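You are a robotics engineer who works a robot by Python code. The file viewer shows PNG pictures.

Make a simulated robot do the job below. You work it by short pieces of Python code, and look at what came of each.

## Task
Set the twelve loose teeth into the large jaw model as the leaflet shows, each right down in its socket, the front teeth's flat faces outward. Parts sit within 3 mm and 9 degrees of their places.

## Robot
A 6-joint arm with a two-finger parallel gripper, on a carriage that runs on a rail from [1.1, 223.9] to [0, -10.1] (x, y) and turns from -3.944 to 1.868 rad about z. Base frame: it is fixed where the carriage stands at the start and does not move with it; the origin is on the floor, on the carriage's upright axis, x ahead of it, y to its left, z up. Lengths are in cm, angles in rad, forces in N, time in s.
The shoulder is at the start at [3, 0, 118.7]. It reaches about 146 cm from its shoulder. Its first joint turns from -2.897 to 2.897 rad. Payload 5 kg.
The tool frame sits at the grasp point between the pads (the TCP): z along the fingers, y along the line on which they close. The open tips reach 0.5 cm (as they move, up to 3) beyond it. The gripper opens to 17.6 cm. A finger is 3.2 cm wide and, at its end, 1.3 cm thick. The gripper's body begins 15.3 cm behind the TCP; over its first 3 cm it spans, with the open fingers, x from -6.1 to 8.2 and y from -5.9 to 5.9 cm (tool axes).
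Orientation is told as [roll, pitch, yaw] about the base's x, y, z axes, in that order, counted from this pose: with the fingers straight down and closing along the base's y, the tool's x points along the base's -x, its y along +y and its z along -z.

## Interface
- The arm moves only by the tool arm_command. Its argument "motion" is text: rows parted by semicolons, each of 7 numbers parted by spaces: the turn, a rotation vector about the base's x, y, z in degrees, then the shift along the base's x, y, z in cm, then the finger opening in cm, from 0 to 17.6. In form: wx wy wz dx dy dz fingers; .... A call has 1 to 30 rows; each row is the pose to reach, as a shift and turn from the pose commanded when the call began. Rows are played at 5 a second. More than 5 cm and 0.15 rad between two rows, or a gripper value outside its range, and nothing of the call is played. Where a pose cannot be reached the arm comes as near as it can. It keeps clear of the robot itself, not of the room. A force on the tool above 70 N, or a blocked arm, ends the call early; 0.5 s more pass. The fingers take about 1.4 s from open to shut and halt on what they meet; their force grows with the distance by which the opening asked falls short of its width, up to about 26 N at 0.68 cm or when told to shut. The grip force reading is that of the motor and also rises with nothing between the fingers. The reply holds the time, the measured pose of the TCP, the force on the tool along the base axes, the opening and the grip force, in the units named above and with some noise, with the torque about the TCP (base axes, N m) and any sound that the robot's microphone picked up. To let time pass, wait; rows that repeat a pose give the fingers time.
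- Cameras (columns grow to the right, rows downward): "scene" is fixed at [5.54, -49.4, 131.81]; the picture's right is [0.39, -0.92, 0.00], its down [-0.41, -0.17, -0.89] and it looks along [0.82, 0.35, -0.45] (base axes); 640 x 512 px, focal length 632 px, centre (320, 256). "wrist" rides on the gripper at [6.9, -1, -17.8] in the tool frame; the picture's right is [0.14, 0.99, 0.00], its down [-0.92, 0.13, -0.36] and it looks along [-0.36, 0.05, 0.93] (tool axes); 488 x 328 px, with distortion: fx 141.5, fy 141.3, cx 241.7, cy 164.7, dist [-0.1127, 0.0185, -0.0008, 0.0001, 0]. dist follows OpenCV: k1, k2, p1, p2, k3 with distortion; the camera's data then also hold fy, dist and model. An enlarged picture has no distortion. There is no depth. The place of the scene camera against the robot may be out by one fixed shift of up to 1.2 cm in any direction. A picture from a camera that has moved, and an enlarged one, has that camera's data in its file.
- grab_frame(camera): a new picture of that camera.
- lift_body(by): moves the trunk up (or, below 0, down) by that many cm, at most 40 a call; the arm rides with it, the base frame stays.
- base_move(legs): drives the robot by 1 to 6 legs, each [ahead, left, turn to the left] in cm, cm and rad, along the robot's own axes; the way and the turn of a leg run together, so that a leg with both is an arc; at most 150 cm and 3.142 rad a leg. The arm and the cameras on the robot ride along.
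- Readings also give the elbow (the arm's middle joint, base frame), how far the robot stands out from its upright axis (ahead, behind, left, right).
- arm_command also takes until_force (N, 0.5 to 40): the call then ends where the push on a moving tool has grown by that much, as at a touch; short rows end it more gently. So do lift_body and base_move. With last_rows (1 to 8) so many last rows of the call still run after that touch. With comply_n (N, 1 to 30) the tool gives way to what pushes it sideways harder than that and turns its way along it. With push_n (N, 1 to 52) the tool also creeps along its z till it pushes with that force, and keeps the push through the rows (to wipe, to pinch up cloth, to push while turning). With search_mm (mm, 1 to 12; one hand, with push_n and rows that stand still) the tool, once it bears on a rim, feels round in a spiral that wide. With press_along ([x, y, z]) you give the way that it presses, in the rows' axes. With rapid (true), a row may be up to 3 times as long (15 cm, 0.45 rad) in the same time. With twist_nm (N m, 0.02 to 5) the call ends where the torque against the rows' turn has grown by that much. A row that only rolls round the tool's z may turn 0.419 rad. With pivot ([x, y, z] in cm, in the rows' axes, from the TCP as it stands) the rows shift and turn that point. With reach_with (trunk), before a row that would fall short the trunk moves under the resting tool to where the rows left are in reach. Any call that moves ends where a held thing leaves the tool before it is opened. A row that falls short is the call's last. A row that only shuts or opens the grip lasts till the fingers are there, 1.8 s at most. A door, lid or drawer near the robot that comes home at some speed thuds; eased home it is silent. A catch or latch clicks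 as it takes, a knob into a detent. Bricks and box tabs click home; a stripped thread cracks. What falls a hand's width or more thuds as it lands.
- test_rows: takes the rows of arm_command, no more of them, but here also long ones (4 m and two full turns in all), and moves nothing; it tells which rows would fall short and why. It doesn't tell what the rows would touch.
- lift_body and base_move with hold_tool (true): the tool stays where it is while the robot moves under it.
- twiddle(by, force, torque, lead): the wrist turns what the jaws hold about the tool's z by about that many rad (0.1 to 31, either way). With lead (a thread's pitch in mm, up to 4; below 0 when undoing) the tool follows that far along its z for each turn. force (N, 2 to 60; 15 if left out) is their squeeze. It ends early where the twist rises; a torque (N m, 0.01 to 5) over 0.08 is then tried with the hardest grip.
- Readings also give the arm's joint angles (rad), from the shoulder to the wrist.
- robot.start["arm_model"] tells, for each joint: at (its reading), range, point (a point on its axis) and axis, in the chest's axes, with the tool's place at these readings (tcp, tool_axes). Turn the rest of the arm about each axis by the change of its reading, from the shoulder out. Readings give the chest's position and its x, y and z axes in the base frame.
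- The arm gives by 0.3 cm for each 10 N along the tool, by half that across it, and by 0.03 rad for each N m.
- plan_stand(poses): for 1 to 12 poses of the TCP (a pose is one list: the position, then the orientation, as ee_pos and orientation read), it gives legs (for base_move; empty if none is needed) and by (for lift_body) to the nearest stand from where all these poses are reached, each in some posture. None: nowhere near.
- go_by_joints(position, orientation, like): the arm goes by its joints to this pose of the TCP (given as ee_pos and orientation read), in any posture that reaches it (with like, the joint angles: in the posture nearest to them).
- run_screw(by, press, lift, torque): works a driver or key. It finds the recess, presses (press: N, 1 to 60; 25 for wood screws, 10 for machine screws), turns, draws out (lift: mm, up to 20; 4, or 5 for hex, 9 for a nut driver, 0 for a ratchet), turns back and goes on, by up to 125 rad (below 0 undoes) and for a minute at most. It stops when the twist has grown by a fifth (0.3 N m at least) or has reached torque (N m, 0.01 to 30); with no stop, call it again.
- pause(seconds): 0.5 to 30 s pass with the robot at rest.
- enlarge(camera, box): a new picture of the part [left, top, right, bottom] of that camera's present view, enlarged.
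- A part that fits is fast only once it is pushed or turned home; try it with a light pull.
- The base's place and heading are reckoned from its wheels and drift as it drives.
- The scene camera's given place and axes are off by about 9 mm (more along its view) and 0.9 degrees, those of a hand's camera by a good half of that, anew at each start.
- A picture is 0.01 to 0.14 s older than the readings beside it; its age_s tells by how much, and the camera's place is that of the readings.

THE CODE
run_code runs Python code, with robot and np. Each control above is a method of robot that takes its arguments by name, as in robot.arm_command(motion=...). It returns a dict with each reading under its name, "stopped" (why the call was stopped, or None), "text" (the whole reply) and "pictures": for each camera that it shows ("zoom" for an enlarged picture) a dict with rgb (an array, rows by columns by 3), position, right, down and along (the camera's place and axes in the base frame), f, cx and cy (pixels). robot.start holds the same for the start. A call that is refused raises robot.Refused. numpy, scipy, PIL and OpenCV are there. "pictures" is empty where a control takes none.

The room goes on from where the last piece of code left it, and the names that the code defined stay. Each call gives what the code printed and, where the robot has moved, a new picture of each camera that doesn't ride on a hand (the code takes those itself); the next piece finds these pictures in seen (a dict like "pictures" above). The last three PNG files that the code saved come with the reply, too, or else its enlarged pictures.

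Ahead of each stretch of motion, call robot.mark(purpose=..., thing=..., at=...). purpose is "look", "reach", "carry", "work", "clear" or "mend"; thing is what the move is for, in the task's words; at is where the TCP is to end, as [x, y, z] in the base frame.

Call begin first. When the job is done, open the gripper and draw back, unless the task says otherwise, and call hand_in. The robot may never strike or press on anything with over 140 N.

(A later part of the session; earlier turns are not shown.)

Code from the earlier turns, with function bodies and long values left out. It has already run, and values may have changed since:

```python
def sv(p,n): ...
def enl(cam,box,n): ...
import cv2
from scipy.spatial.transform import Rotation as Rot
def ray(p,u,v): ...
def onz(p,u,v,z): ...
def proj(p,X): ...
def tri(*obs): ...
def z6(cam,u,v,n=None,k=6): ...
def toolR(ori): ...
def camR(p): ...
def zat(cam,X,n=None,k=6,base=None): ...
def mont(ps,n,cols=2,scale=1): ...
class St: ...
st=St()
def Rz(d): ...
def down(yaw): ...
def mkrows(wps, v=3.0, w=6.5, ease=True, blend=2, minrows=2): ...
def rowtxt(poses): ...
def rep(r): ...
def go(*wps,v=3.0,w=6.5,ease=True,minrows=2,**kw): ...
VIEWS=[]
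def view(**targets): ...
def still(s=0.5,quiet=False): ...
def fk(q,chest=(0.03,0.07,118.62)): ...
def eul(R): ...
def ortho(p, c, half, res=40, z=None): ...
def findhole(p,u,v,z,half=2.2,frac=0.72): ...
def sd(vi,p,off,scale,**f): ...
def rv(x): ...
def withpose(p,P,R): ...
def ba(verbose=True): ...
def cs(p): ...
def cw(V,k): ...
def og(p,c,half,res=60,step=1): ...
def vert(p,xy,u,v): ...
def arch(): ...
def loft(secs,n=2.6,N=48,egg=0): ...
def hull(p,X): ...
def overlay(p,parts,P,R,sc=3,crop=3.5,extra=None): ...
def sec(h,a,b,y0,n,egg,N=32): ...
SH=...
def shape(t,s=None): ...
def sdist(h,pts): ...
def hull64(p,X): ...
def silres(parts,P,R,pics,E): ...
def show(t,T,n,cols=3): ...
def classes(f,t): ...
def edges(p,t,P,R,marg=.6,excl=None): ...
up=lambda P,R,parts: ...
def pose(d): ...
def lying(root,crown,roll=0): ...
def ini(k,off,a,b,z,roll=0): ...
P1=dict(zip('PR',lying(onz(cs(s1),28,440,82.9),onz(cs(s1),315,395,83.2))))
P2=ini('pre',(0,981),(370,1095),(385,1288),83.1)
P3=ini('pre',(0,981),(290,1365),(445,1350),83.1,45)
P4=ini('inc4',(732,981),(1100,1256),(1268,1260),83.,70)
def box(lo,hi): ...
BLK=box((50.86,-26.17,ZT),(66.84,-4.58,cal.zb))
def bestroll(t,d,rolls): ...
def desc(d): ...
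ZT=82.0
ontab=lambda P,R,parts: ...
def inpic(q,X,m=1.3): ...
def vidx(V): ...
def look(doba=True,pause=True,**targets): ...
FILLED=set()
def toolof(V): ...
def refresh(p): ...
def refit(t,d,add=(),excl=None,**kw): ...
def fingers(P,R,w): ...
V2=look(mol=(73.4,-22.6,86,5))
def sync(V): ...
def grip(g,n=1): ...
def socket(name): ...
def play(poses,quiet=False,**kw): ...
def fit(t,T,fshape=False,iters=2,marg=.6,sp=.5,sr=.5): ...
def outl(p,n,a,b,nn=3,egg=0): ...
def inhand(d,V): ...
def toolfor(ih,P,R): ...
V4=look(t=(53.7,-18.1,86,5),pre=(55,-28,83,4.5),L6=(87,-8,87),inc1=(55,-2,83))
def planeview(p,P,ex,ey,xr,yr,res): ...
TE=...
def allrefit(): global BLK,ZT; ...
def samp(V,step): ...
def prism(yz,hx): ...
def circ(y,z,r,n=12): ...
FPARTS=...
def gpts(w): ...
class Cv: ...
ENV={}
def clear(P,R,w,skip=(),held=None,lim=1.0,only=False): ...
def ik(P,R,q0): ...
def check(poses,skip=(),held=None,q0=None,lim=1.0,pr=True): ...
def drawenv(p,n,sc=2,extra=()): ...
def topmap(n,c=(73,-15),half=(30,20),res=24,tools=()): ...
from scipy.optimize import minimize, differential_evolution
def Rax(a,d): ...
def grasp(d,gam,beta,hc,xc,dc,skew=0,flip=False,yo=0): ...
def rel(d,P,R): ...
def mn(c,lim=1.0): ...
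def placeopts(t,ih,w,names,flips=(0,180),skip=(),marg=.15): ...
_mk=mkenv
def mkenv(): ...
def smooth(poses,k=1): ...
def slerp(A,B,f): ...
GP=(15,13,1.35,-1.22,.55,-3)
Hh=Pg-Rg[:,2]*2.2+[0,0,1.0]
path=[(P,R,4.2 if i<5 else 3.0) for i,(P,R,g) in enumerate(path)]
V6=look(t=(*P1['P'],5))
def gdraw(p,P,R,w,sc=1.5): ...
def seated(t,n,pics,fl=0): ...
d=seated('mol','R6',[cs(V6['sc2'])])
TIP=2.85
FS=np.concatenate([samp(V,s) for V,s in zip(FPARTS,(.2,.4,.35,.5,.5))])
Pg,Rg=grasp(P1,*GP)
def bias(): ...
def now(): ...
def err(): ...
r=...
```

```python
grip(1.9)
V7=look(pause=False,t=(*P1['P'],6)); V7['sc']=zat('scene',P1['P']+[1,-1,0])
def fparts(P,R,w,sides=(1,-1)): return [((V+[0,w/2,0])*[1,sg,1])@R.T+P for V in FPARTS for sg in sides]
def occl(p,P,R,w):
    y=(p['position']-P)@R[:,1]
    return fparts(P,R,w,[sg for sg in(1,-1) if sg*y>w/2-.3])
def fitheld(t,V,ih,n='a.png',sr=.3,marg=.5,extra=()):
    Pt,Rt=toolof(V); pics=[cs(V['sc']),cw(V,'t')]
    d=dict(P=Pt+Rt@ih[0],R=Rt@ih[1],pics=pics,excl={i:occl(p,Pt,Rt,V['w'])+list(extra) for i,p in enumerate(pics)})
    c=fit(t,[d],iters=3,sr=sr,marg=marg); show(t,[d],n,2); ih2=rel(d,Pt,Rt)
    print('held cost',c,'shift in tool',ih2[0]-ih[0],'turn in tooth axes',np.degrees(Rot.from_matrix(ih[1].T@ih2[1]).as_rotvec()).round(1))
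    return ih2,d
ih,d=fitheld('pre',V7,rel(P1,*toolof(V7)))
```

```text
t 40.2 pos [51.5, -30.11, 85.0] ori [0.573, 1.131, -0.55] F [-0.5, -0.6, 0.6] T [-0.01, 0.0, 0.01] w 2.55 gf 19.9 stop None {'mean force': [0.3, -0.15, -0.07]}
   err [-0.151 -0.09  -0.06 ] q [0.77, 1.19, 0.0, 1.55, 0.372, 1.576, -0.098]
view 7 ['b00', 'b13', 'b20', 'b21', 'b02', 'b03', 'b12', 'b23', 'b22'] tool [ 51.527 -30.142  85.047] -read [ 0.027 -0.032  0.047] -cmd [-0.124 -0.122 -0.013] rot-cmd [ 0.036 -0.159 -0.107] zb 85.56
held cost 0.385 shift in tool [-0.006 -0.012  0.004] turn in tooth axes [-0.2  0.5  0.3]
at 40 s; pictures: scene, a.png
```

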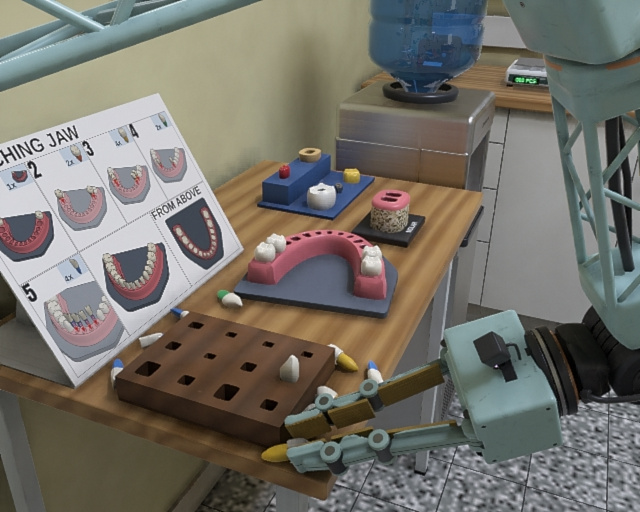

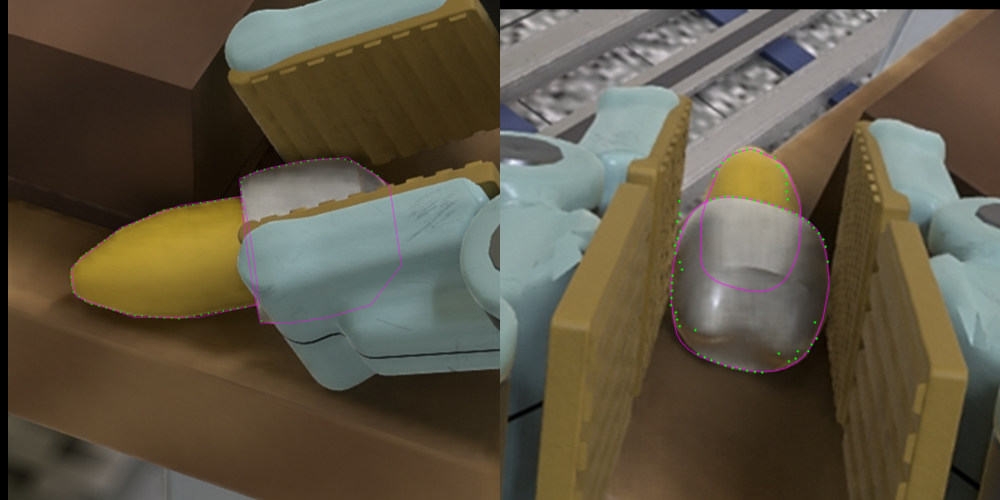

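```python
S,SR=socket('R5')
Pg,Rg=toolfor(ih,S,SR@Rz(180))
robot.mark(purpose='carry',thing='premolar',at=Pg.tolist())
go((st.P+[0,-.5,.8],None,None),(st.P+[1,-1.5,3.5],None,None),v=1.5)
V8=look(pause=False,t=(*(st.P+st.R@ih[0]),6)); V8['sc']=zat('scene',st.P+st.R@ih[0])
ih,d=fitheld('pre',V8,ih)
```

```text
t 41.7 pos [52.72, -31.45, 88.58] ori [0.578, 1.132, -0.545] F [-0.4, 0.4, -0.3] T [0.0, -0.03, -0.01] w 2.55 gf 19.2 stop None {}
   err [0.069 0.07  0.02 ] q [0.77, 1.159, 0.0, 1.522, 0.372, 1.635, -0.077]
view 8 ['b12', 'b13', 'b20', 'b21', 'b22', 'b23', 'b02', 'b03'] tool [ 52.716 -31.455  88.601] -read [-0.004 -0.005  0.021] -cmd [0.065 0.066 0.041] rot-cmd [ 0.171 -0.124 -0.05 ] zb 85.55
held cost 0.361 shift in tool [ 0.002  0.016 -0.004] turn in tooth axes [ 0.2 -0.3 -1.3]
at 42 s; pictures: scene, a.png
```

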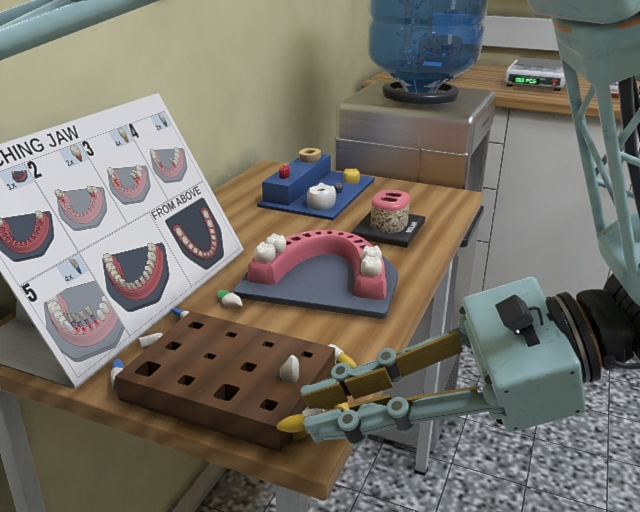

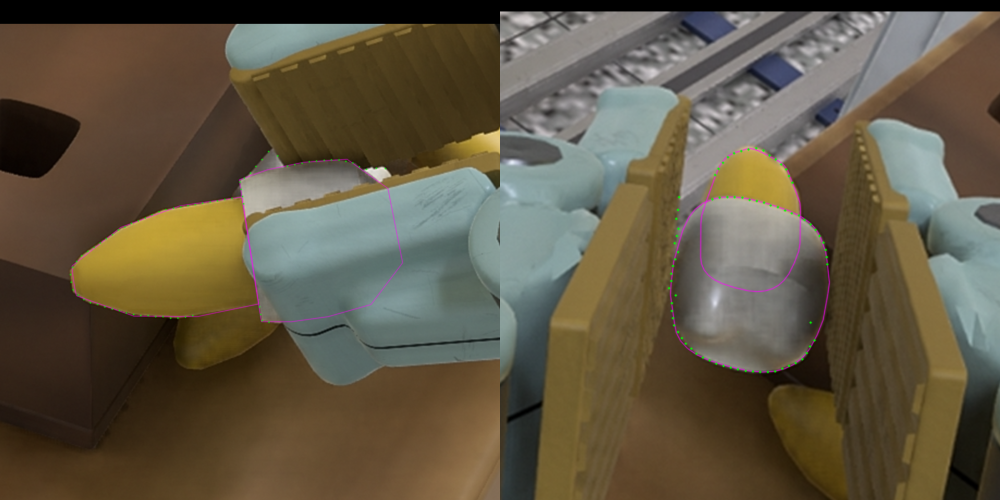

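```python
del TE['P1']; mkenv()
def tpath(ih,wps,**kw):
    # waypoints are tooth-neck positions with tool orientations; path is straight for the tooth
    P0=st.P.copy(); st.P=P0+st.R@ih[0]
    try: rows=smooth(mkrows(wps,**kw))
    finally: st.P=P0
    return [(P-R@ih[0],R,g) for P,R,g in rows]
S,SR=socket('R5'); Pg,Rg=toolfor(ih,S,SR@Rz(180))
path=tpath(ih,[([58,-30,93],slerp(st.R,Rg,.25),None),(S+[-4,-1.5,7],slerp(st.R,Rg,.95),None),(S+[0,0,5.5],Rg,None),(S+[0,0,3.5],Rg,None)],v=2.5,w=6)
check(path,held=('pre',*ih,2.55)); tx=robot.test_rows(motion=rowtxt(path))['text']; print(tx)
```

```text
23 rows; clear {'block': (0.72, 0), 'R6': (0.7, 22), 'gum': (0.64, 22)} 
  q end [ 0.142  0.982  0.     1.253 -0.274  1.043  2.401] max step [0.048 0.05  0.077 0.1   0.073 0.186] limit margin [2.089 0.9   0.854 2.372 0.372 0.601] min|j6| 0.83
every row is in reach
at 42 s; pictures: scene
```

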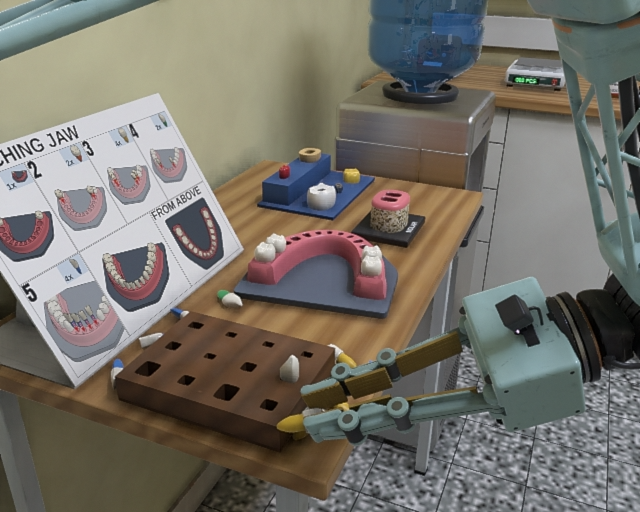

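```python
play(path)
def lookheld(t,ih,n='a.png',**kw):
    X=st.P+st.R@ih[0]; V=look(t=(*X,6),**kw); V['sc']=zat('scene',X)
    ih,d=fitheld(t,V,ih,n); return V,ih,d
V9,ih,d=lookheld('pre',ih)
S,SR=socket('R5'); print(d['P']-S,np.degrees(Rot.from_matrix(d['R']@(SR@Rz(180)).T).as_rotvec()))
placeopts('pre',ih,2.55,['R5'],(180,))
```

```text
t 46.8 pos [93.59, -20.56, 93.25] ori [0.056, -0.263, -2.395] F [0.5, 0.7, 0.6] T [0.02, -0.01, 0.02] w 2.55 gf 20.0 stop None {}
   err [ 0.134  0.168 -0.075] q [0.14, 0.986, 0.0, 1.246, -0.274, 1.049, 2.403]
view 9 ['R3', 'R4', 'L1', 'L2', 'L3', 'L4', 'L5', 'b02', 'b11', 'b12', 'b21', 'b22', 'b03', 'b13', 'b23'] tool [ 93.624 -20.612  93.275] -read [ 0.024 -0.042  0.025] -cmd [ 0.168  0.116 -0.049] rot-cmd [-0.015  0.129 -0.039] zb 85.55
held cost 0.686 shift in tool [-0.01  -0.     0.017] turn in tooth axes [ 0.  -1.   0.8]
[0.15  0.078 3.478] [ 0.529 -0.722  0.759]
R5 180 lift 0.3 {'gum': 0.18, 'R6': 0.8} eul [   3.  -16. -138.] q [ 0.14  1.03  1.24 -0.29  1.03  2.43]
at 47 s; pictures: scene, a.png
```

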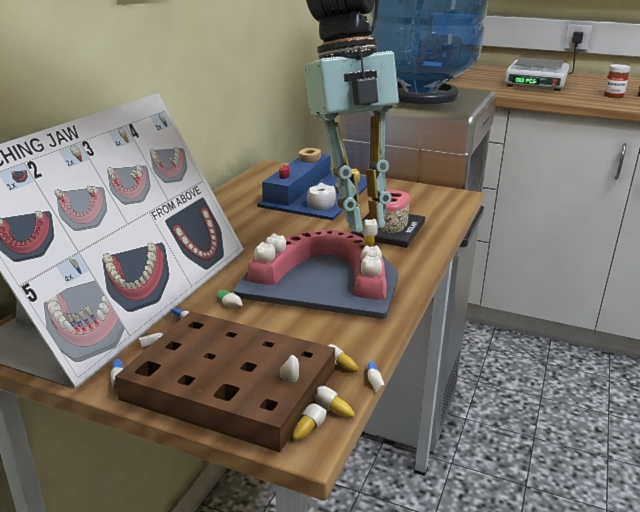

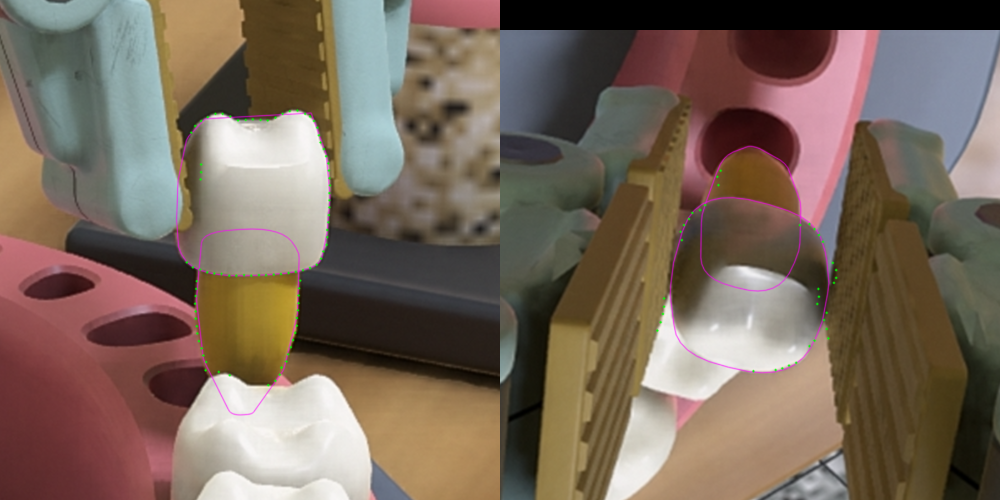

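```python
def marks(p,d,L,crop=1.8):
    sc=4; im=cv2.resize(p['rgb'],None,fx=sc,fy=sc,interpolation=cv2.INTER_CUBIC)
    for l in L: cv2.polylines(im,[np.int32((proj(p,np.array(l)@d['R'].T+d['P'])*sc-.5)*16)],False,(255,0,255),1,cv2.LINE_AA,4)
    C=d['P']+d['R'][:,2]*1.3; c=proj(p,C)*sc; h=crop*p['f']*sc/((C-p['position'])@p['along'])*1.15
    return cv2.warpAffine(im,np.array([[250/h,0,250-250/h*c[0]],[0,250/h,250-250/h*c[1]]]),(500,500))
LP=[[(0,-.7,2.37),(0,.7,2.37)],[(-.95,0,1.85),(.95,0,1.85)],[(.95,-.5,1.85),(.95,.5,1.85)],[(-.95,-.5,1.85),(-.95,.5,1.85)]]
mont([marks(p,d,LP) for p in d['pics']]+[marks(p,P1,LP) for p in P1['pics'][:4]]+[marks(p,P2,LP) for p in P2['pics'][1:]]+[marks(cw(V2,'mol'),P4,LP)],'a.png',3)
```

```text
at 47 s; pictures: a.png
```

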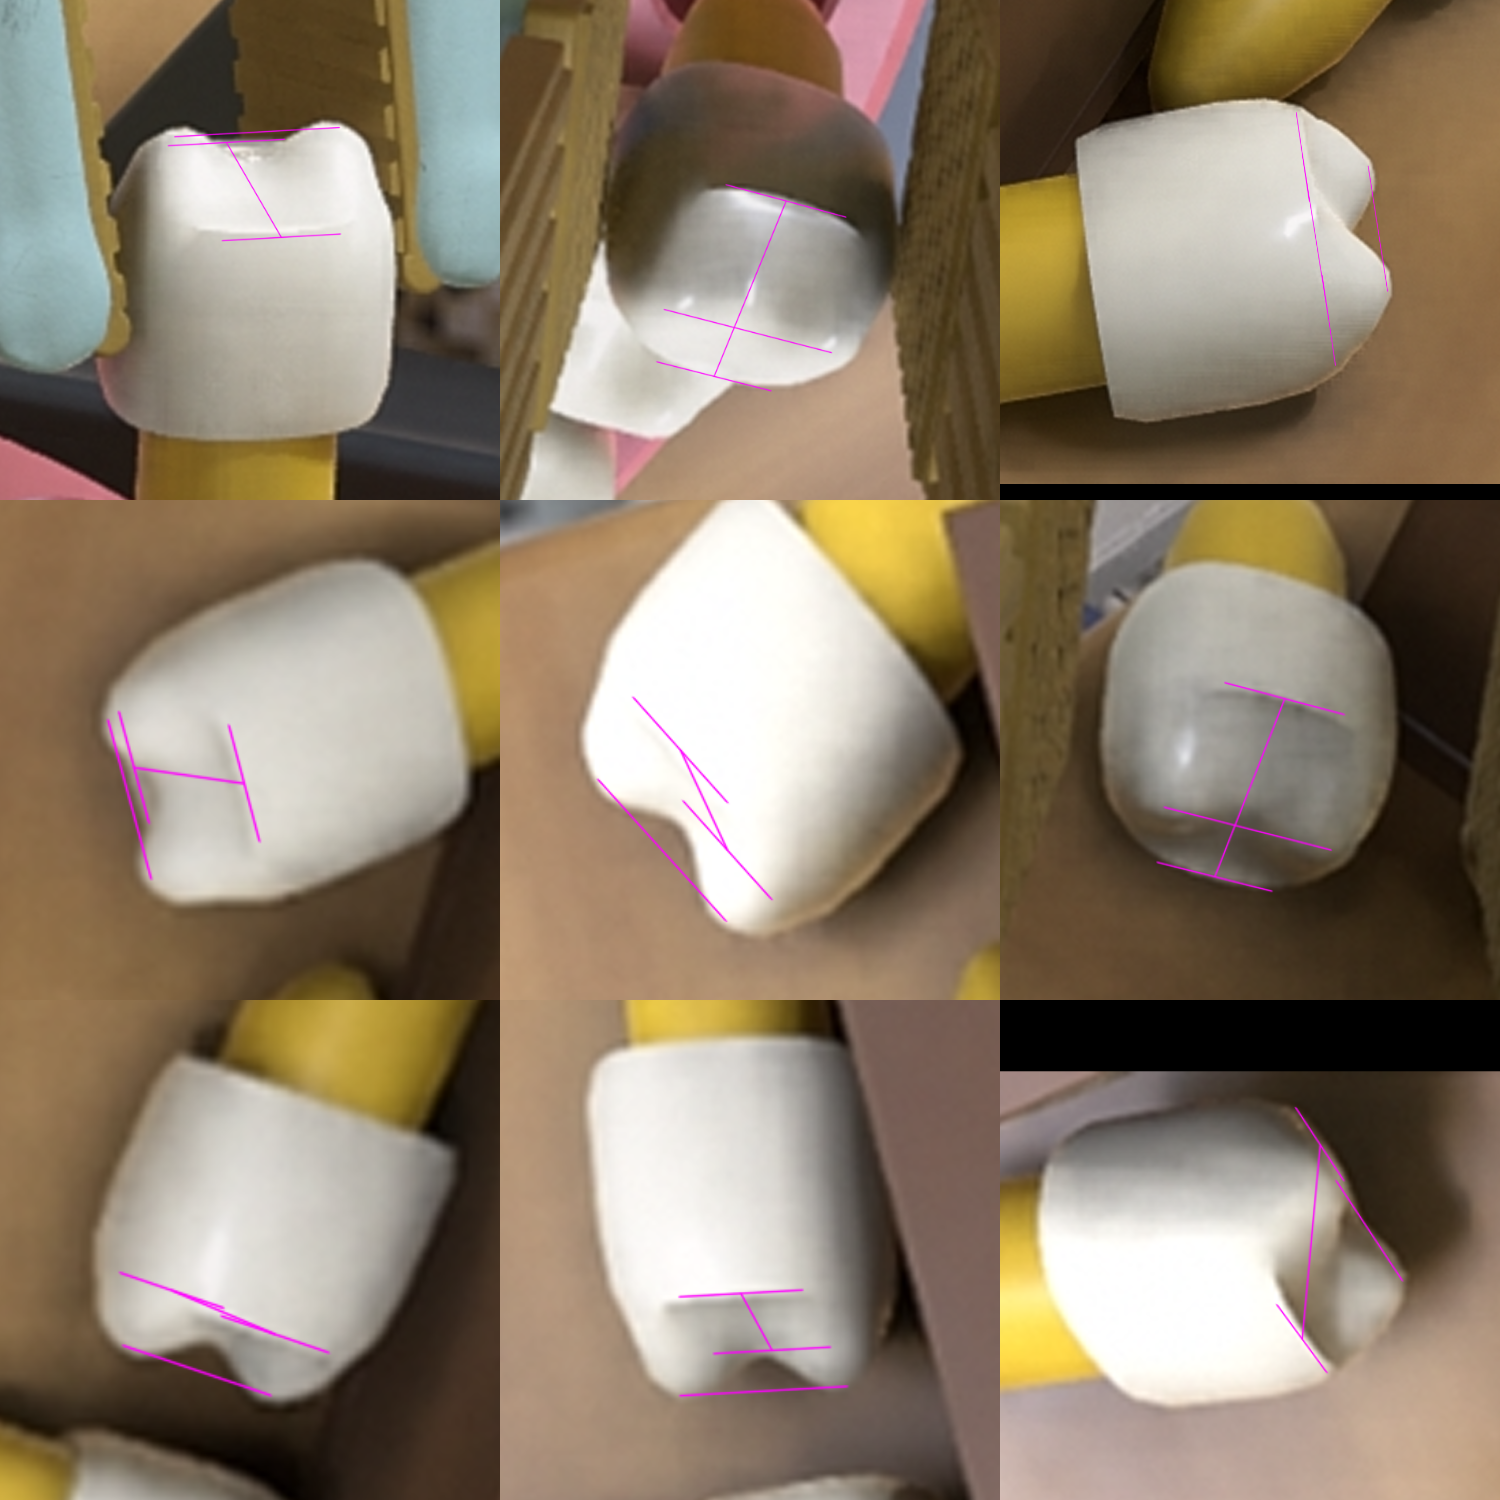

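```python
def insert(ih,S,SR,lift,mid=1.7,f=6):
    Pg,Rg=toolfor(ih,S,SR); c=-.6*err()
    r=go((Pg+c+[0,0,2.8],Rg,None),(Pg+c+[0,0,max(mid,lift)],Rg,None),v=1,until_force=4)
    e=now()[0]-Pg; print('  offset',e)
    if r['stopped'] or np.linalg.norm(e[:2])>.3 or lift>=mid: return r
    c=-err()
    r=go((Pg+c+[0,0,max(lift,mid-.3)],Rg,None),(Pg+c+[0,0,lift],Rg,None),v=.3,until_force=f,ease=False)
    print('  offset',now()[0]-Pg); return r
insert(ih,S,SR@Rz(180),.15)
mont([zat('scene',S+[0,0,1]),zat('wrist',S+[0,0,1])],'a.png',scale=1.25)
```

```text
t 48.6 pos [93.41, -20.68, 91.44] ori [0.058, -0.276, -2.408] F [0.8, 0.0, 0.1] T [-0.04, 0.01, 0.0] w 2.55 gf 19.6 stop None {}
   err [-0.022  0.067 -0.058] q [0.138, 1.011, 0.0, 1.239, -0.286, 1.047, 2.428]
  offset [-0.099 -0.045  1.697]
t 49.9 pos [93.56, -20.58, 91.12] ori [0.05, -0.277, -2.411] F [-0.6, 0.7, -0.1] T [0.04, 0.01, -0.01] w 2.55 gf 20.0 stop stopped in row 4: the force on the tool changed by as much as was asked; the commanded pose now lies on the row's line, as far along as the tool got {}
   err [0.03  0.122 1.169] q [0.138, 1.018, 0.0, 1.229, -0.281, 1.056, 2.426]
  offset [0.051 0.055 1.377]
at 50 s; pictures: scene, a.png
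```

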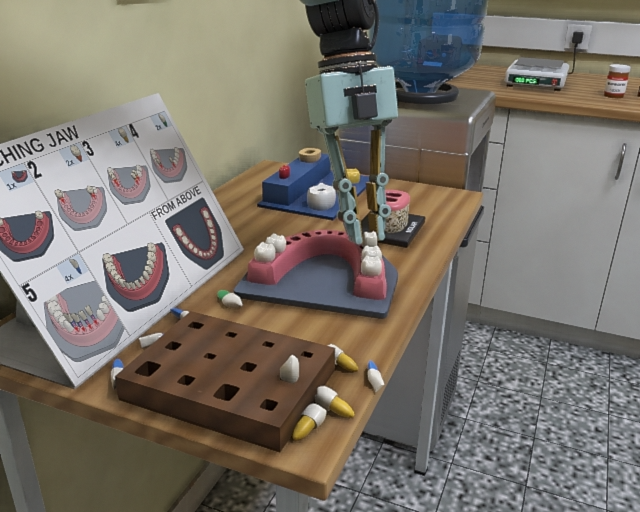

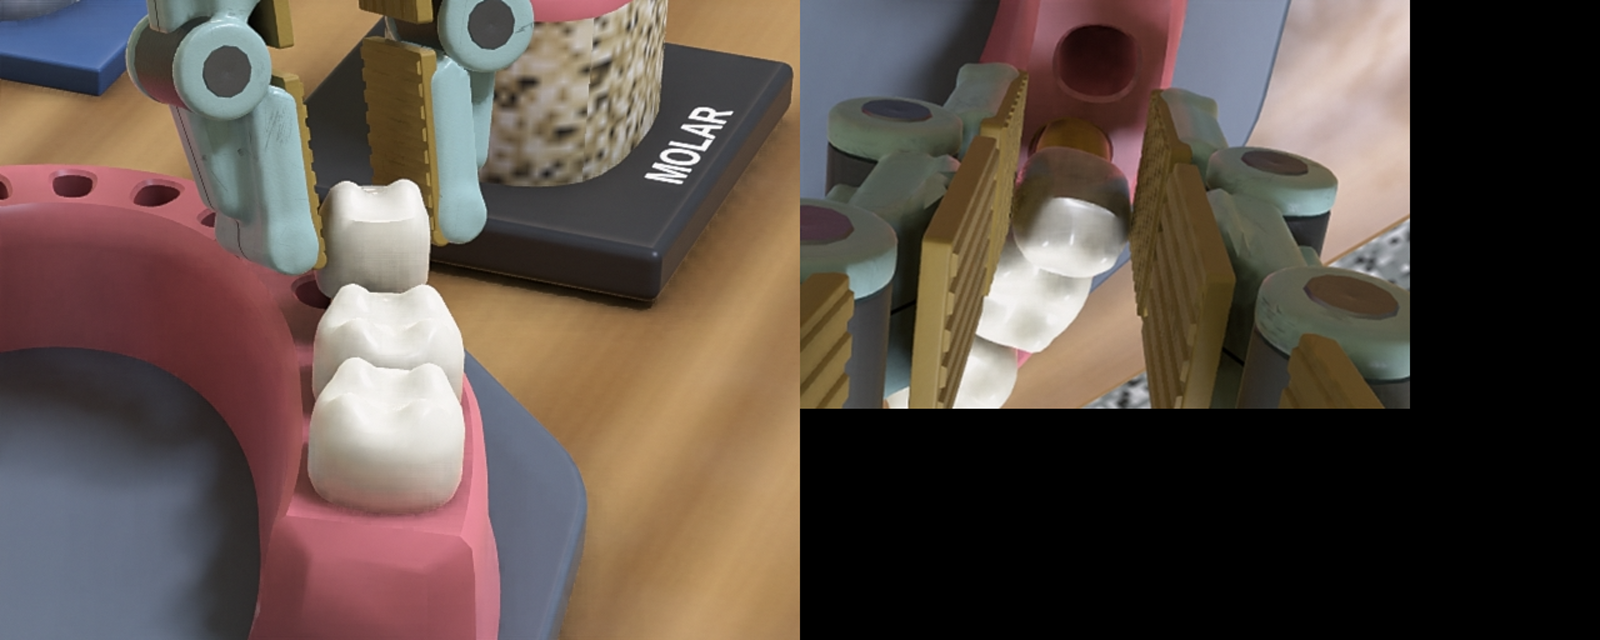

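```python
print(st.last['text'])
V10=look(pause=False,t=(*(S+[0,0,1.5]),6)); V10['sc']=zat('scene',S+[0,0,1.5])
ih2,d=fitheld('pre',V10,ih,marg=.3,sr=.05)
S,SR=socket('R5'); print(SR.T@(d['P']-S),np.degrees(Rot.from_matrix((SR@Rz(180)).T@d['R']).as_rotvec()))
Pt,Rt=toolof(V10); print(SR.T@(Pt+Rt@ih[0]-S))
mont([outl(cw(V10,'t'),'R5',.95,.95,2.6),outl(cw(V10,'t'),'R4',.95,.95,2.6),outl(cw(V9,'t'),'R5',.95,.95,2.6),outl(cs(V10['sc']),'R1',.6,.8,2.6,.12)],'b.png')
```

```text
time_s: 49.9
ee_pos: [93.56, -20.58, 91.12]
orientation: [0.05, -0.277, -2.411]
ft_force: [-0.6, 0.7, -0.1]
ft_torque: [0.04, 0.01, -0.01]
grip_width: 2.55
gripper_force: 20.0
joint angles: [0.138, 1.018, 0.0, 1.229, -0.281, 1.056, 2.426]
elbow: [60.07, -8.01, 148.96]
joints allow a turn about the tool's z of: [0.524, -5.411]
trunk travel left (down, up): [-15.4, 19.6]
robot x, y, heading: [-0.05, -0.12, -0.003]
stands out: [104.9, 24.7, 247.0, 33.1]
chest position: [0.03, 0.08, 118.62]
chest axes: [[1.0, 0.0, 0.0], [0.0, 1.0, 0.0], [0.0, 0.0, 1.0]]
stopped in row 4: the force on the tool changed by as much as was asked; the commanded pose now lies on the row's line, as far along as the tool got
view 10 ['L1', 'L2', 'L3', 'L4', 'L5', 'b02', 'b11', 'b12', 'b21', 'b22', 'b03', 'b13', 'b23'] tool [ 93.571 -20.68   91.09 ] -read [ 0.011 -0.1   -0.03 ] -cmd [ 0.011 -0.1   -0.03 ] rot-cmd [-0.018  0.    -0.041] zb 85.55
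held cost 0.832 shift in tool [-0.054  0.034  0.014] turn in tooth axes [-1.3  1.2 -6.1]
[0.036 0.073 1.334] [-1.091  1.36  -6.283]
[-0.012  0.029  1.331]
at 50 s; pictures: a.png, b.png
```

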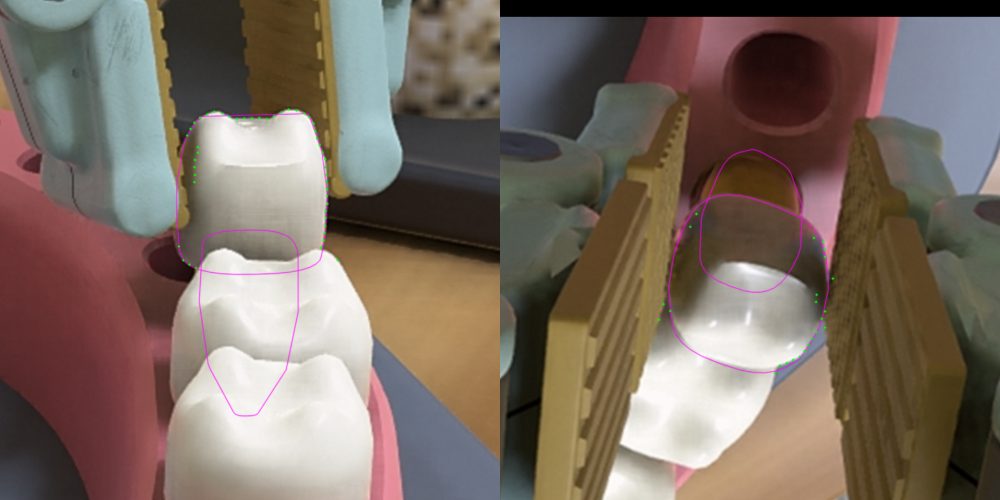

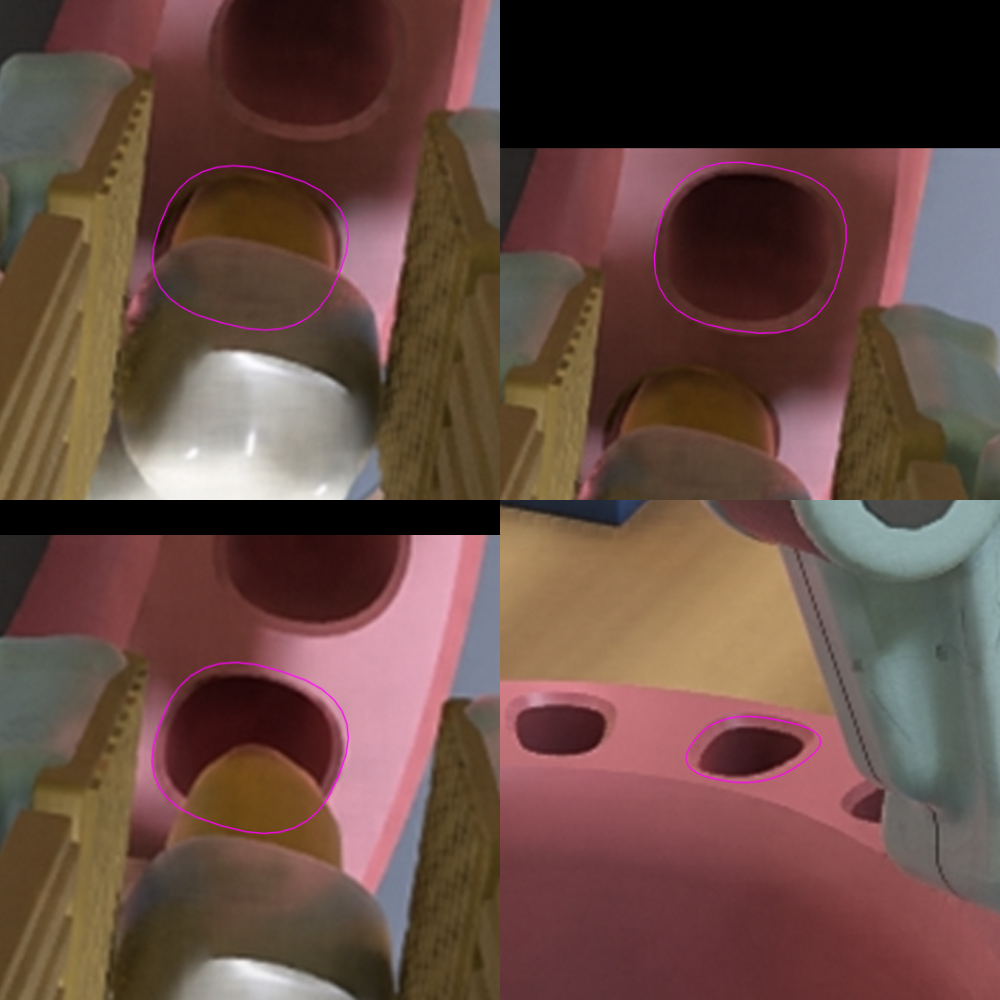

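```python
robot.mark(purpose='clear',thing='premolar',at=st.P.tolist())
grip(3.2)
V11=look(t=(*(S+[0,0,1]),6)); V11['sc']=zat('scene',S+[0,0,1])
d=seated('pre','R5',[cs(V11['sc']),cw(V11,'t')]); show('pre',[d],'a.png',2)
```

```text
t 50.5 pos [93.61, -20.82, 91.11] ori [0.05, -0.277, -2.411] F [-0.4, -0.4, -0.3] T [-0.01, -0.02, -0.01] w 3.25 gf 0.0 stop None {'mean force': [-0.05, 0.43, 0.49]}
   err [ 0.05 -0.24 -0.01] q [0.138, 1.019, 0.0, 1.227, -0.281, 1.056, 2.424]
view 11 ['L1', 'L2', 'L3', 'L4', 'L5', 'b02', 'b11', 'b12', 'b21', 'b22', 'b03', 'b13', 'b23'] tool [ 93.62  -20.786  91.034] -read [ 0.01   0.014 -0.066] -cmd [ 0.06  -0.206 -0.086] rot-cmd [-0.04  -0.052 -0.015] zb 85.55
R5 cost 0.716 off [ 0.015 -0.038  0.068] rot [-0.2  0.1 -3.5]
at 51 s; pictures: scene, a.png
```

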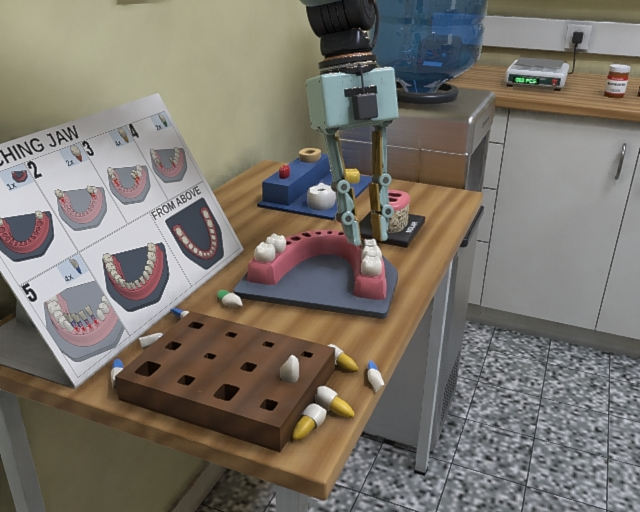

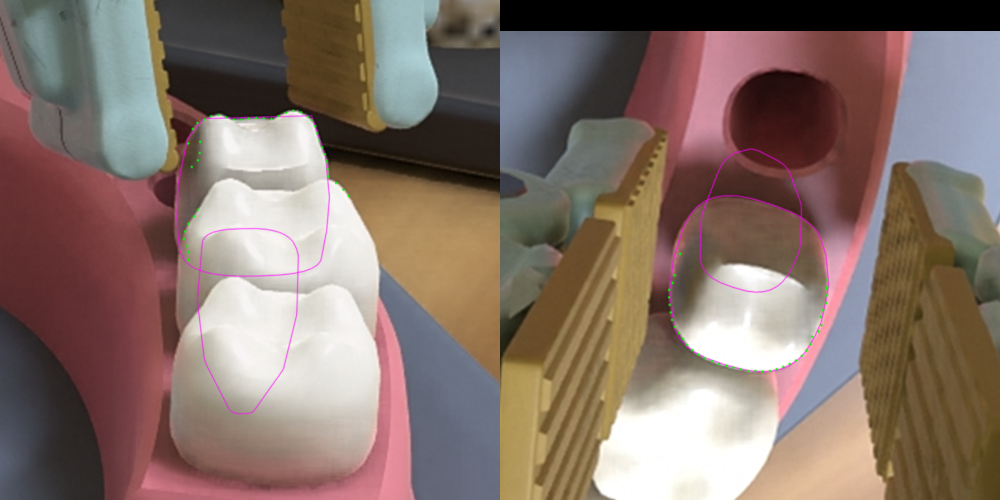

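```python
def filled(t,n,d=None):
    FILLED.add(n); TE[n]=(t,dict(zip('PR',socket(n)))); mkenv()
filled('pre','R5')
for nm in('P4','P3'):
  d=TE[nm][1]; best=[]
  for gam in(55,65,72,78):
    for hc in(-1.0,-1.2,-1.4):
      for dc in(.3,.45):
       for skew in(0,6):
        P,R=grasp(d,gam,0,hc,-1.2,dc,skew); c=clear(P,R,2.3,skip=(nm,)); X=gpts(1.55)@R.T+P; c['own']=round(ENV[nm][0].d(X),2); best.append((mn(c),gam,hc,dc,skew,c))
  best.sort(key=lambda a:-a[0])
  for b in best[:8]: print(nm,b)
```

```text
P4 (-0.03, 65, -1.2, 0.3, 6, {'table': 0.37, 'block': -0.03, 'I4': 0.04, 'own': np.float64(0.33)})
P4 (-0.04, 65, -1.4, 0.3, 6, {'table': 0.33, 'block': 0.0, 'I4': -0.04, 'own': np.float64(0.48)})
P4 (-0.11, 65, -1.2, 0.45, 6, {'table': 0.22, 'block': -0.1, 'I4': -0.11, 'own': np.float64(0.32)})
P4 (-0.12, 65, -1.4, 0.3, 0, {'table': 0.37, 'block': -0.06, 'I4': -0.12, 'own': np.float64(0.41)})
P4 (-0.18, 65, -1.0, 0.3, 6, {'table': 0.41, 'block': -0.18, 'I4': 0.14, 'own': np.float64(0.19)})
P4 (-0.18, 65, -1.4, 0.45, 6, {'table': 0.18, 'block': -0.11, 'I4': -0.18, 'own': np.float64(0.47)})
P4 (-0.18, 72, -1.0, 0.3, 6, {'table': 0.45, 'block': 0.1, 'I4': -0.18, 'own': np.float64(0.29)})
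P4 (-0.19, 65, -1.0, 0.45, 6, {'table': 0.26, 'block': -0.19, 'I4': -0.01, 'own': np.float64(0.18)})
P3 (0.36, 72, -1.4, 0.3, 0, {'table': 0.36, 'P2': 0.48, 'own': np.float64(0.56)})
P3 (0.35, 72, -1.2, 0.3, 6, {'table': 0.35, 'P2': 0.53, 'own': np.float64(0.38)})
P3 (0.34, 78, -1.2, 0.3, 0, {'table': 0.34, 'P2': 0.34, 'own': np.float64(0.54)})
P3 (0.31, 65, -1.4, 0.3, 0, {'table': 0.31, 'P2': 0.4, 'own': np.float64(0.41)})
P3 (np.float64(0.31), 78, -1.0, 0.3, 6, {'table': 0.34, 'P2': 0.39, 'own': np.float64(0.31)})
P3 (0.3, 72, -1.2, 0.3, 0, {'table': 0.4, 'P2': 0.3, 'own': np.float64(0.42)})
P3 (0.3, 72, -1.4, 0.3, 6, {'table': 0.3, 'P2': 0.71, 'own': np.float64(0.55)})
P3 (0.3, 78, -1.2, 0.3, 6, {'table': 0.3, 'P2': 0.58, 'own': np.float64(0.51)})
at 51 s; pictures: none, as the robot has not moved
```

```python
best=[]
for gam in(62,67,72,78):
  for beta in(-14,-8,0):
    for hc in(-.9,-1.1,-1.3):
      for skew in(0,6,12):
        P,R=grasp(P4,gam,beta,hc,-1.25,.35,skew); c=clear(P,R,2.2,skip=('P4',)); X=gpts(1.6)@R.T+P; c['own']=round(float(ENV['P4'][0].d(X)),2); best.append((min(mn(c)+.1,c.get('I4',1)),gam,beta,hc,skew,c))
best.sort(key=lambda a:-a[0])
for b in best[:12]: print(b)
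```

```text
(0.14, 67, 0, -0.9, 12, {'table': 0.36, 'block': 0.04, 'I4': 0.14, 'own': 0.09})
(0.04000000000000001, 62, 0, -1.3, 12, {'table': 0.26, 'block': -0.06, 'I4': 0.17, 'own': 0.29})
(0.020000000000000004, 62, 0, -1.3, 6, {'table': 0.3, 'block': -0.08, 'I4': 0.08, 'own': 0.39})
(0.01, 67, 0, -1.1, 12, {'table': 0.32, 'block': 0.01, 'I4': 0.01, 'own': 0.24})
(-0.009999999999999995, 62, 0, -1.1, 12, {'table': 0.3, 'block': -0.11, 'I4': 0.25, 'own': 0.16})
(-0.01, 78, -14, -0.9, 12, {'table': -0.04, 'block': -0.03, 'I4': -0.01, 'own': 0.22})
(-0.03, 72, -8, -1.1, 12, {'table': 0.08, 'block': -0.02, 'I4': -0.03, 'own': 0.31})
(-0.03, 72, 0, -0.9, 12, {'table': 0.39, 'block': 0.14, 'I4': -0.03, 'own': 0.16})
(-0.04000000000000001, 67, -8, -1.3, 12, {'table': 0.01, 'block': -0.14, 'I4': 0.12, 'own': 0.37})
(-0.04999999999999999, 62, 0, -0.9, 12, {'table': 0.34, 'block': -0.15, 'I4': 0.35, 'own': 0.03})
(-0.04999999999999999, 72, -8, -0.9, 12, {'table': 0.12, 'block': -0.15, 'I4': 0.1, 'own': 0.15})
(-0.06, 67, 0, -0.9, 6, {'table': 0.4, 'block': -0.16, 'I4': 0.03, 'own': 0.18})
at 51 s; pictures: none, as the robot has not moved
```

```python
TS={t:[samp(X,.08) for X in shape(t)] for t in SH}
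def contact(t,d,P,R,m=0.0,part=None):
    X=np.concatenate(TS[t]) if part is None else TS[t][part]; Y=(X@d['R'].T+d['P']-P)@R
    ok=(abs(Y[:,0])<1.6-m)&(Y[:,2]<TIP-m)&(Y[:,2]>-1.1)
    if ok.sum()<2: return None
    X,Y=X[ok],Y[ok]; i,j=Y[:,1].argmax(),Y[:,1].argmin()
    return Y[i],Y[j],X[i],X[j]
def near(P,R,w,keys):
    f=FS[FS[:,2]>-2.7]+[0,w/2,0]; X=np.r_[f,f*[1,-1,1]]@R.T+P
    return {k:min(c.d(X,1.) for c in ENV[k]) for k in keys}
def obj(x,pr=False):
    P,R=grasp(P4,x[0],x[1],x[2],-1.25,x[3],x[4])
    c=contact('pre',P4,P,R,.2,1)
    if c is None: return 5
    w=c[0][1]-c[1][1]; P=P+R[:,1]*(c[0][1]+c[1][1])/2
    c2=contact('pre',P4,P,R,-.1); w2=c2[0][1]-c2[1][1]
    n=near(P,R,w+.45,('table','block','I4'))
    if pr: print(x,w,w2,n,c[2],c[3]); return P,R,w
    return -min(n['I4'],n['table']+.15,n['block']+.2)+5*max(0,w2-w-.07)
s_=differential_evolution(obj,[(50,80),(-12,12),(-1.8,-.6),(.1,.6),(-5,35)],popsize=10,maxiter=25,seed=1,polish=False)
G4=obj(s_.x,True)
topmap('a.png',(66,-28),(8,6),70,[(G4[0],G4[1],G4[2]+.45)])
```

```text
[57.898  5.854 -1.466  0.102 10.691] 1.6900556657132166 1.761055269476568 {'table': np.float64(0.40969630464476836), 'block': np.float64(0.1934885646822716), 'I4': np.float64(0.3463302026880797)} [ 0.475  0.625 -1.464] [-0.707 -0.51  -1.002]
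at 51 s; pictures: a.png
```

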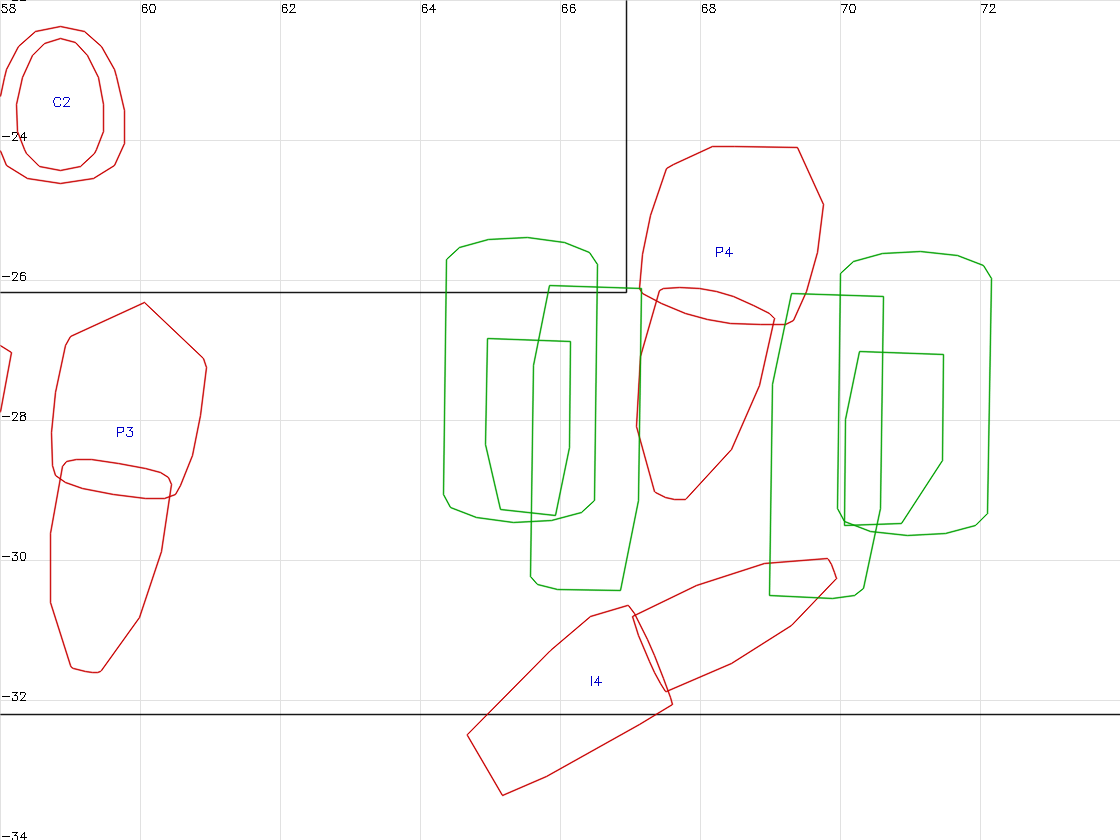

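```python
GR=(72,0,-1.3,-1.1,.42,2,True)
Pg,Rg=grasp(P3,*GR); print(clear(Pg,Rg,2.6,('P3',)),np.degrees(eul(Rg)))
st.P,st.R=[a.copy() for a in toolof(V11)]
Hh=Pg+[0,0,2.6]
path=smooth(mkrows([(st.P+[.5,.3,3.2],None,None),([80,-26,95],slerp(st.R,Rg,.5),None),(Hh+[0,0,3],Rg,2.7),(Hh,Rg,None)]))
Q=check(path)
lay=dict(P=np.array([74,-25.5,P3['P'][2]]),R=P3['R'].copy())
for gam in(20,26,32):
    P,R=grasp(lay,gam,0,1.2,-1.0,.55,0,True); print(gam,clear(P,R,3.2,lim=4),ik(P,R,Q[-1]))
    placeopts('pre',rel(lay,P,R),2.1,['L5','L4'])
```

```text
{'table': 0.23, 'P2': 0.35} [  0.483  -4.077 -97.23 ]
17 rows; clear {'R5': (0.54, 0)} 
  q end [ 0.47   0.709  0.     2.149 -0.253  0.259  1.47 ] max step [0.033 0.044 0.096 0.026 0.074 0.088] limit margin [2.392 1.04  0.416 2.581 0.929 0.576] min|j6| 0.26
20 {'table': 0.53, 'block': 3.34, 'leaf': -0.65, 'plate': 1.62, 'gum': 2.38, 'P4': 1.52, 'C1': 3.15, 'L6': 2.99, 'L7': 0.19} [-0.055  1.036  0.     1.818 -1.186  1.065  2.818]
L5 0 lift 2.1 {'L6': 0.23} eul [-0. 20. 75.] q [-0.05  0.95  1.45 -0.43  0.9  -0.97]
L5 180 lift 2.3 {'L6': 0.24} eul [   0.   20. -105.] q [0.25 0.91 1.57 0.54 0.73 1.17]
L4 0 lift 0.2 {'gum': 0.18} eul [ 0. 20. 68.] q [-0.03  1.    1.33 -0.38  1.   -0.91]
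L4 180 lift 0.4 {'gum': 0.27, 'L6': 0.7} eul [   0.   20. -112.] q [0.25 0.91 1.55 0.55 0.7  1.28]
26 {'table': 0.51, 'block': 3.33, 'leaf': 3.04, 'plate': 1.75, 'gum': 3.28, 'P4': 1.47, 'L6': 3.98, 'L7': 1.98} [-0.025  0.991  0.     1.842 -1.159  0.966  2.77 ]
L5 0 lift 2.3 {'L6': 0.21} eul [ 0. 26. 75.] q [-0.08  0.98  1.42 -0.52  0.97 -0.88]
L5 180 lift 2.5 {'L6': 0.24} eul [   0.   26. -105.] q [0.29 0.92 1.57 0.67 0.78 1.03]
L4 0 lift 0.4 {'gum': 0.17} eul [-0. 26. 68.] q [-0.06  1.04  1.28 -0.46  1.08 -0.85]
L4 180 lift 0.7 {'gum': 0.29, 'L6': 0.76} eul [   0.   26. -112.] q [0.29 0.93 1.57 0.71 0.73 1.12]
32 {'table': 0.51, 'block': 3.33, 'plate': 2.04, 'gum': 3.85, 'P4': 1.41, 'L7': 3.71} [ 0.009  0.951  0.     1.861 -1.122  0.868  2.709]
L5 0 lift 2.5 {'L6': 0.23} eul [ 0. 32. 75.] q [-0.12  1.02  1.38 -0.6   1.06 -0.81]
L5 180 lift 2.7 {'L6': 0.22} eul [   0.   32. -105.] q [0.32 0.95 1.57 0.79 0.84 0.9 ]
L4 0 lift 0.7 {'gum': 0.19} eul [ 0. 32. 68.] q [-0.09  1.08  1.23 -0.53  1.18 -0.79]
L4 180 lift 0.9 {'gum': 0.21, 'L6': 0.81} eul [   0.   32. -112.] q [0.32 0.94 1.58 0.85 0.78 0.97]
at 51 s; pictures: none, as the robot has not moved
```

```python
robot.mark(purpose='reach',thing='premolar pointing at the block',at=Pg.tolist())
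play(path)
V12=look(t=(*P3['P'],5),p4=(68,-29,83),p2=(*P2['P'],6),R5=(*S,6))
V12['sc']=zat('scene',P3['P']+[-1,0,1],k=5)
Pt,Rt=toolof(V12)
def newfit(nm,pics,V=None,n='a.png',**kw):
    t,d=TE[nm]; old=(d['P'].copy(),d['R'].copy()); d['pics']=list(pics); d['excl']={}
    for i,p in enumerate(pics):
        ex=[] if V is None else fparts(*toolof(V),V['w'])
        dist=np.linalg.norm(d['P']-p['position'])
        ex=[E for E in ex if np.linalg.norm(E-p['position'],axis=1).min()<dist]
        # block hides the tooth?
        X=np.concatenate(shape(t))[::8]@d['R'].T+d['P']; D=p['position']-X; D/=np.linalg.norm(D,axis=1)[:,None]
        if ENV['block'][0].d(np.concatenate([X+D*s for s in np.arange(.3,8,.3)]))<0 and d['P'][2]<84.5: ex.append(BLK)
        d['excl'][i]=ex
    c=fit(t,[d],**{'marg':.4,'iters':3,**kw}); print(nm,'cost',c,*desc(d),'moved',d['P']-old[0]); mkenv()
    if n: show(t,[d],n,len(pics))
for d_ in(P2,P3,P4): d_['con']=ontab
newfit('P3',[cw(V12,'t'),cs(V12['sc'])],V12); newfit('P2',[cw(V12,'p2'),cs(V12['sc'])],V12,'b.png')
```

```text
t 55.0 pos [59.21, -30.98, 87.67] ori [0.011, -0.068, -1.694] F [0.2, 0.5, -0.5] T [0.03, 0.05, 0.0] w 2.66 gf 0.0 stop None {}
   err [-0.122 -0.025 -0.194] q [0.473, 0.712, 0.0, 2.155, -0.248, 0.246, 1.461]
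view 12 ['b20'] tool [ 59.154 -30.991  87.69 ] -read [-0.046 -0.031 -0.01 ] -cmd [-0.178 -0.036 -0.174] rot-cmd [ 0.156 -0.164  0.187] zb 85.55
P3 cost 0.44 [ 59.68 -28.78  83.07] head 80.4 elev 13.9 roll 86.4 moved [ 0.012  0.019 -0.001]
P2 cost 0.461 [ 55.68 -27.44  82.95] head -10.8 elev 7.4 roll 177.5 moved [-0.004  0.013 -0.026]
at 56 s; pictures: scene, a.png, b.png
```

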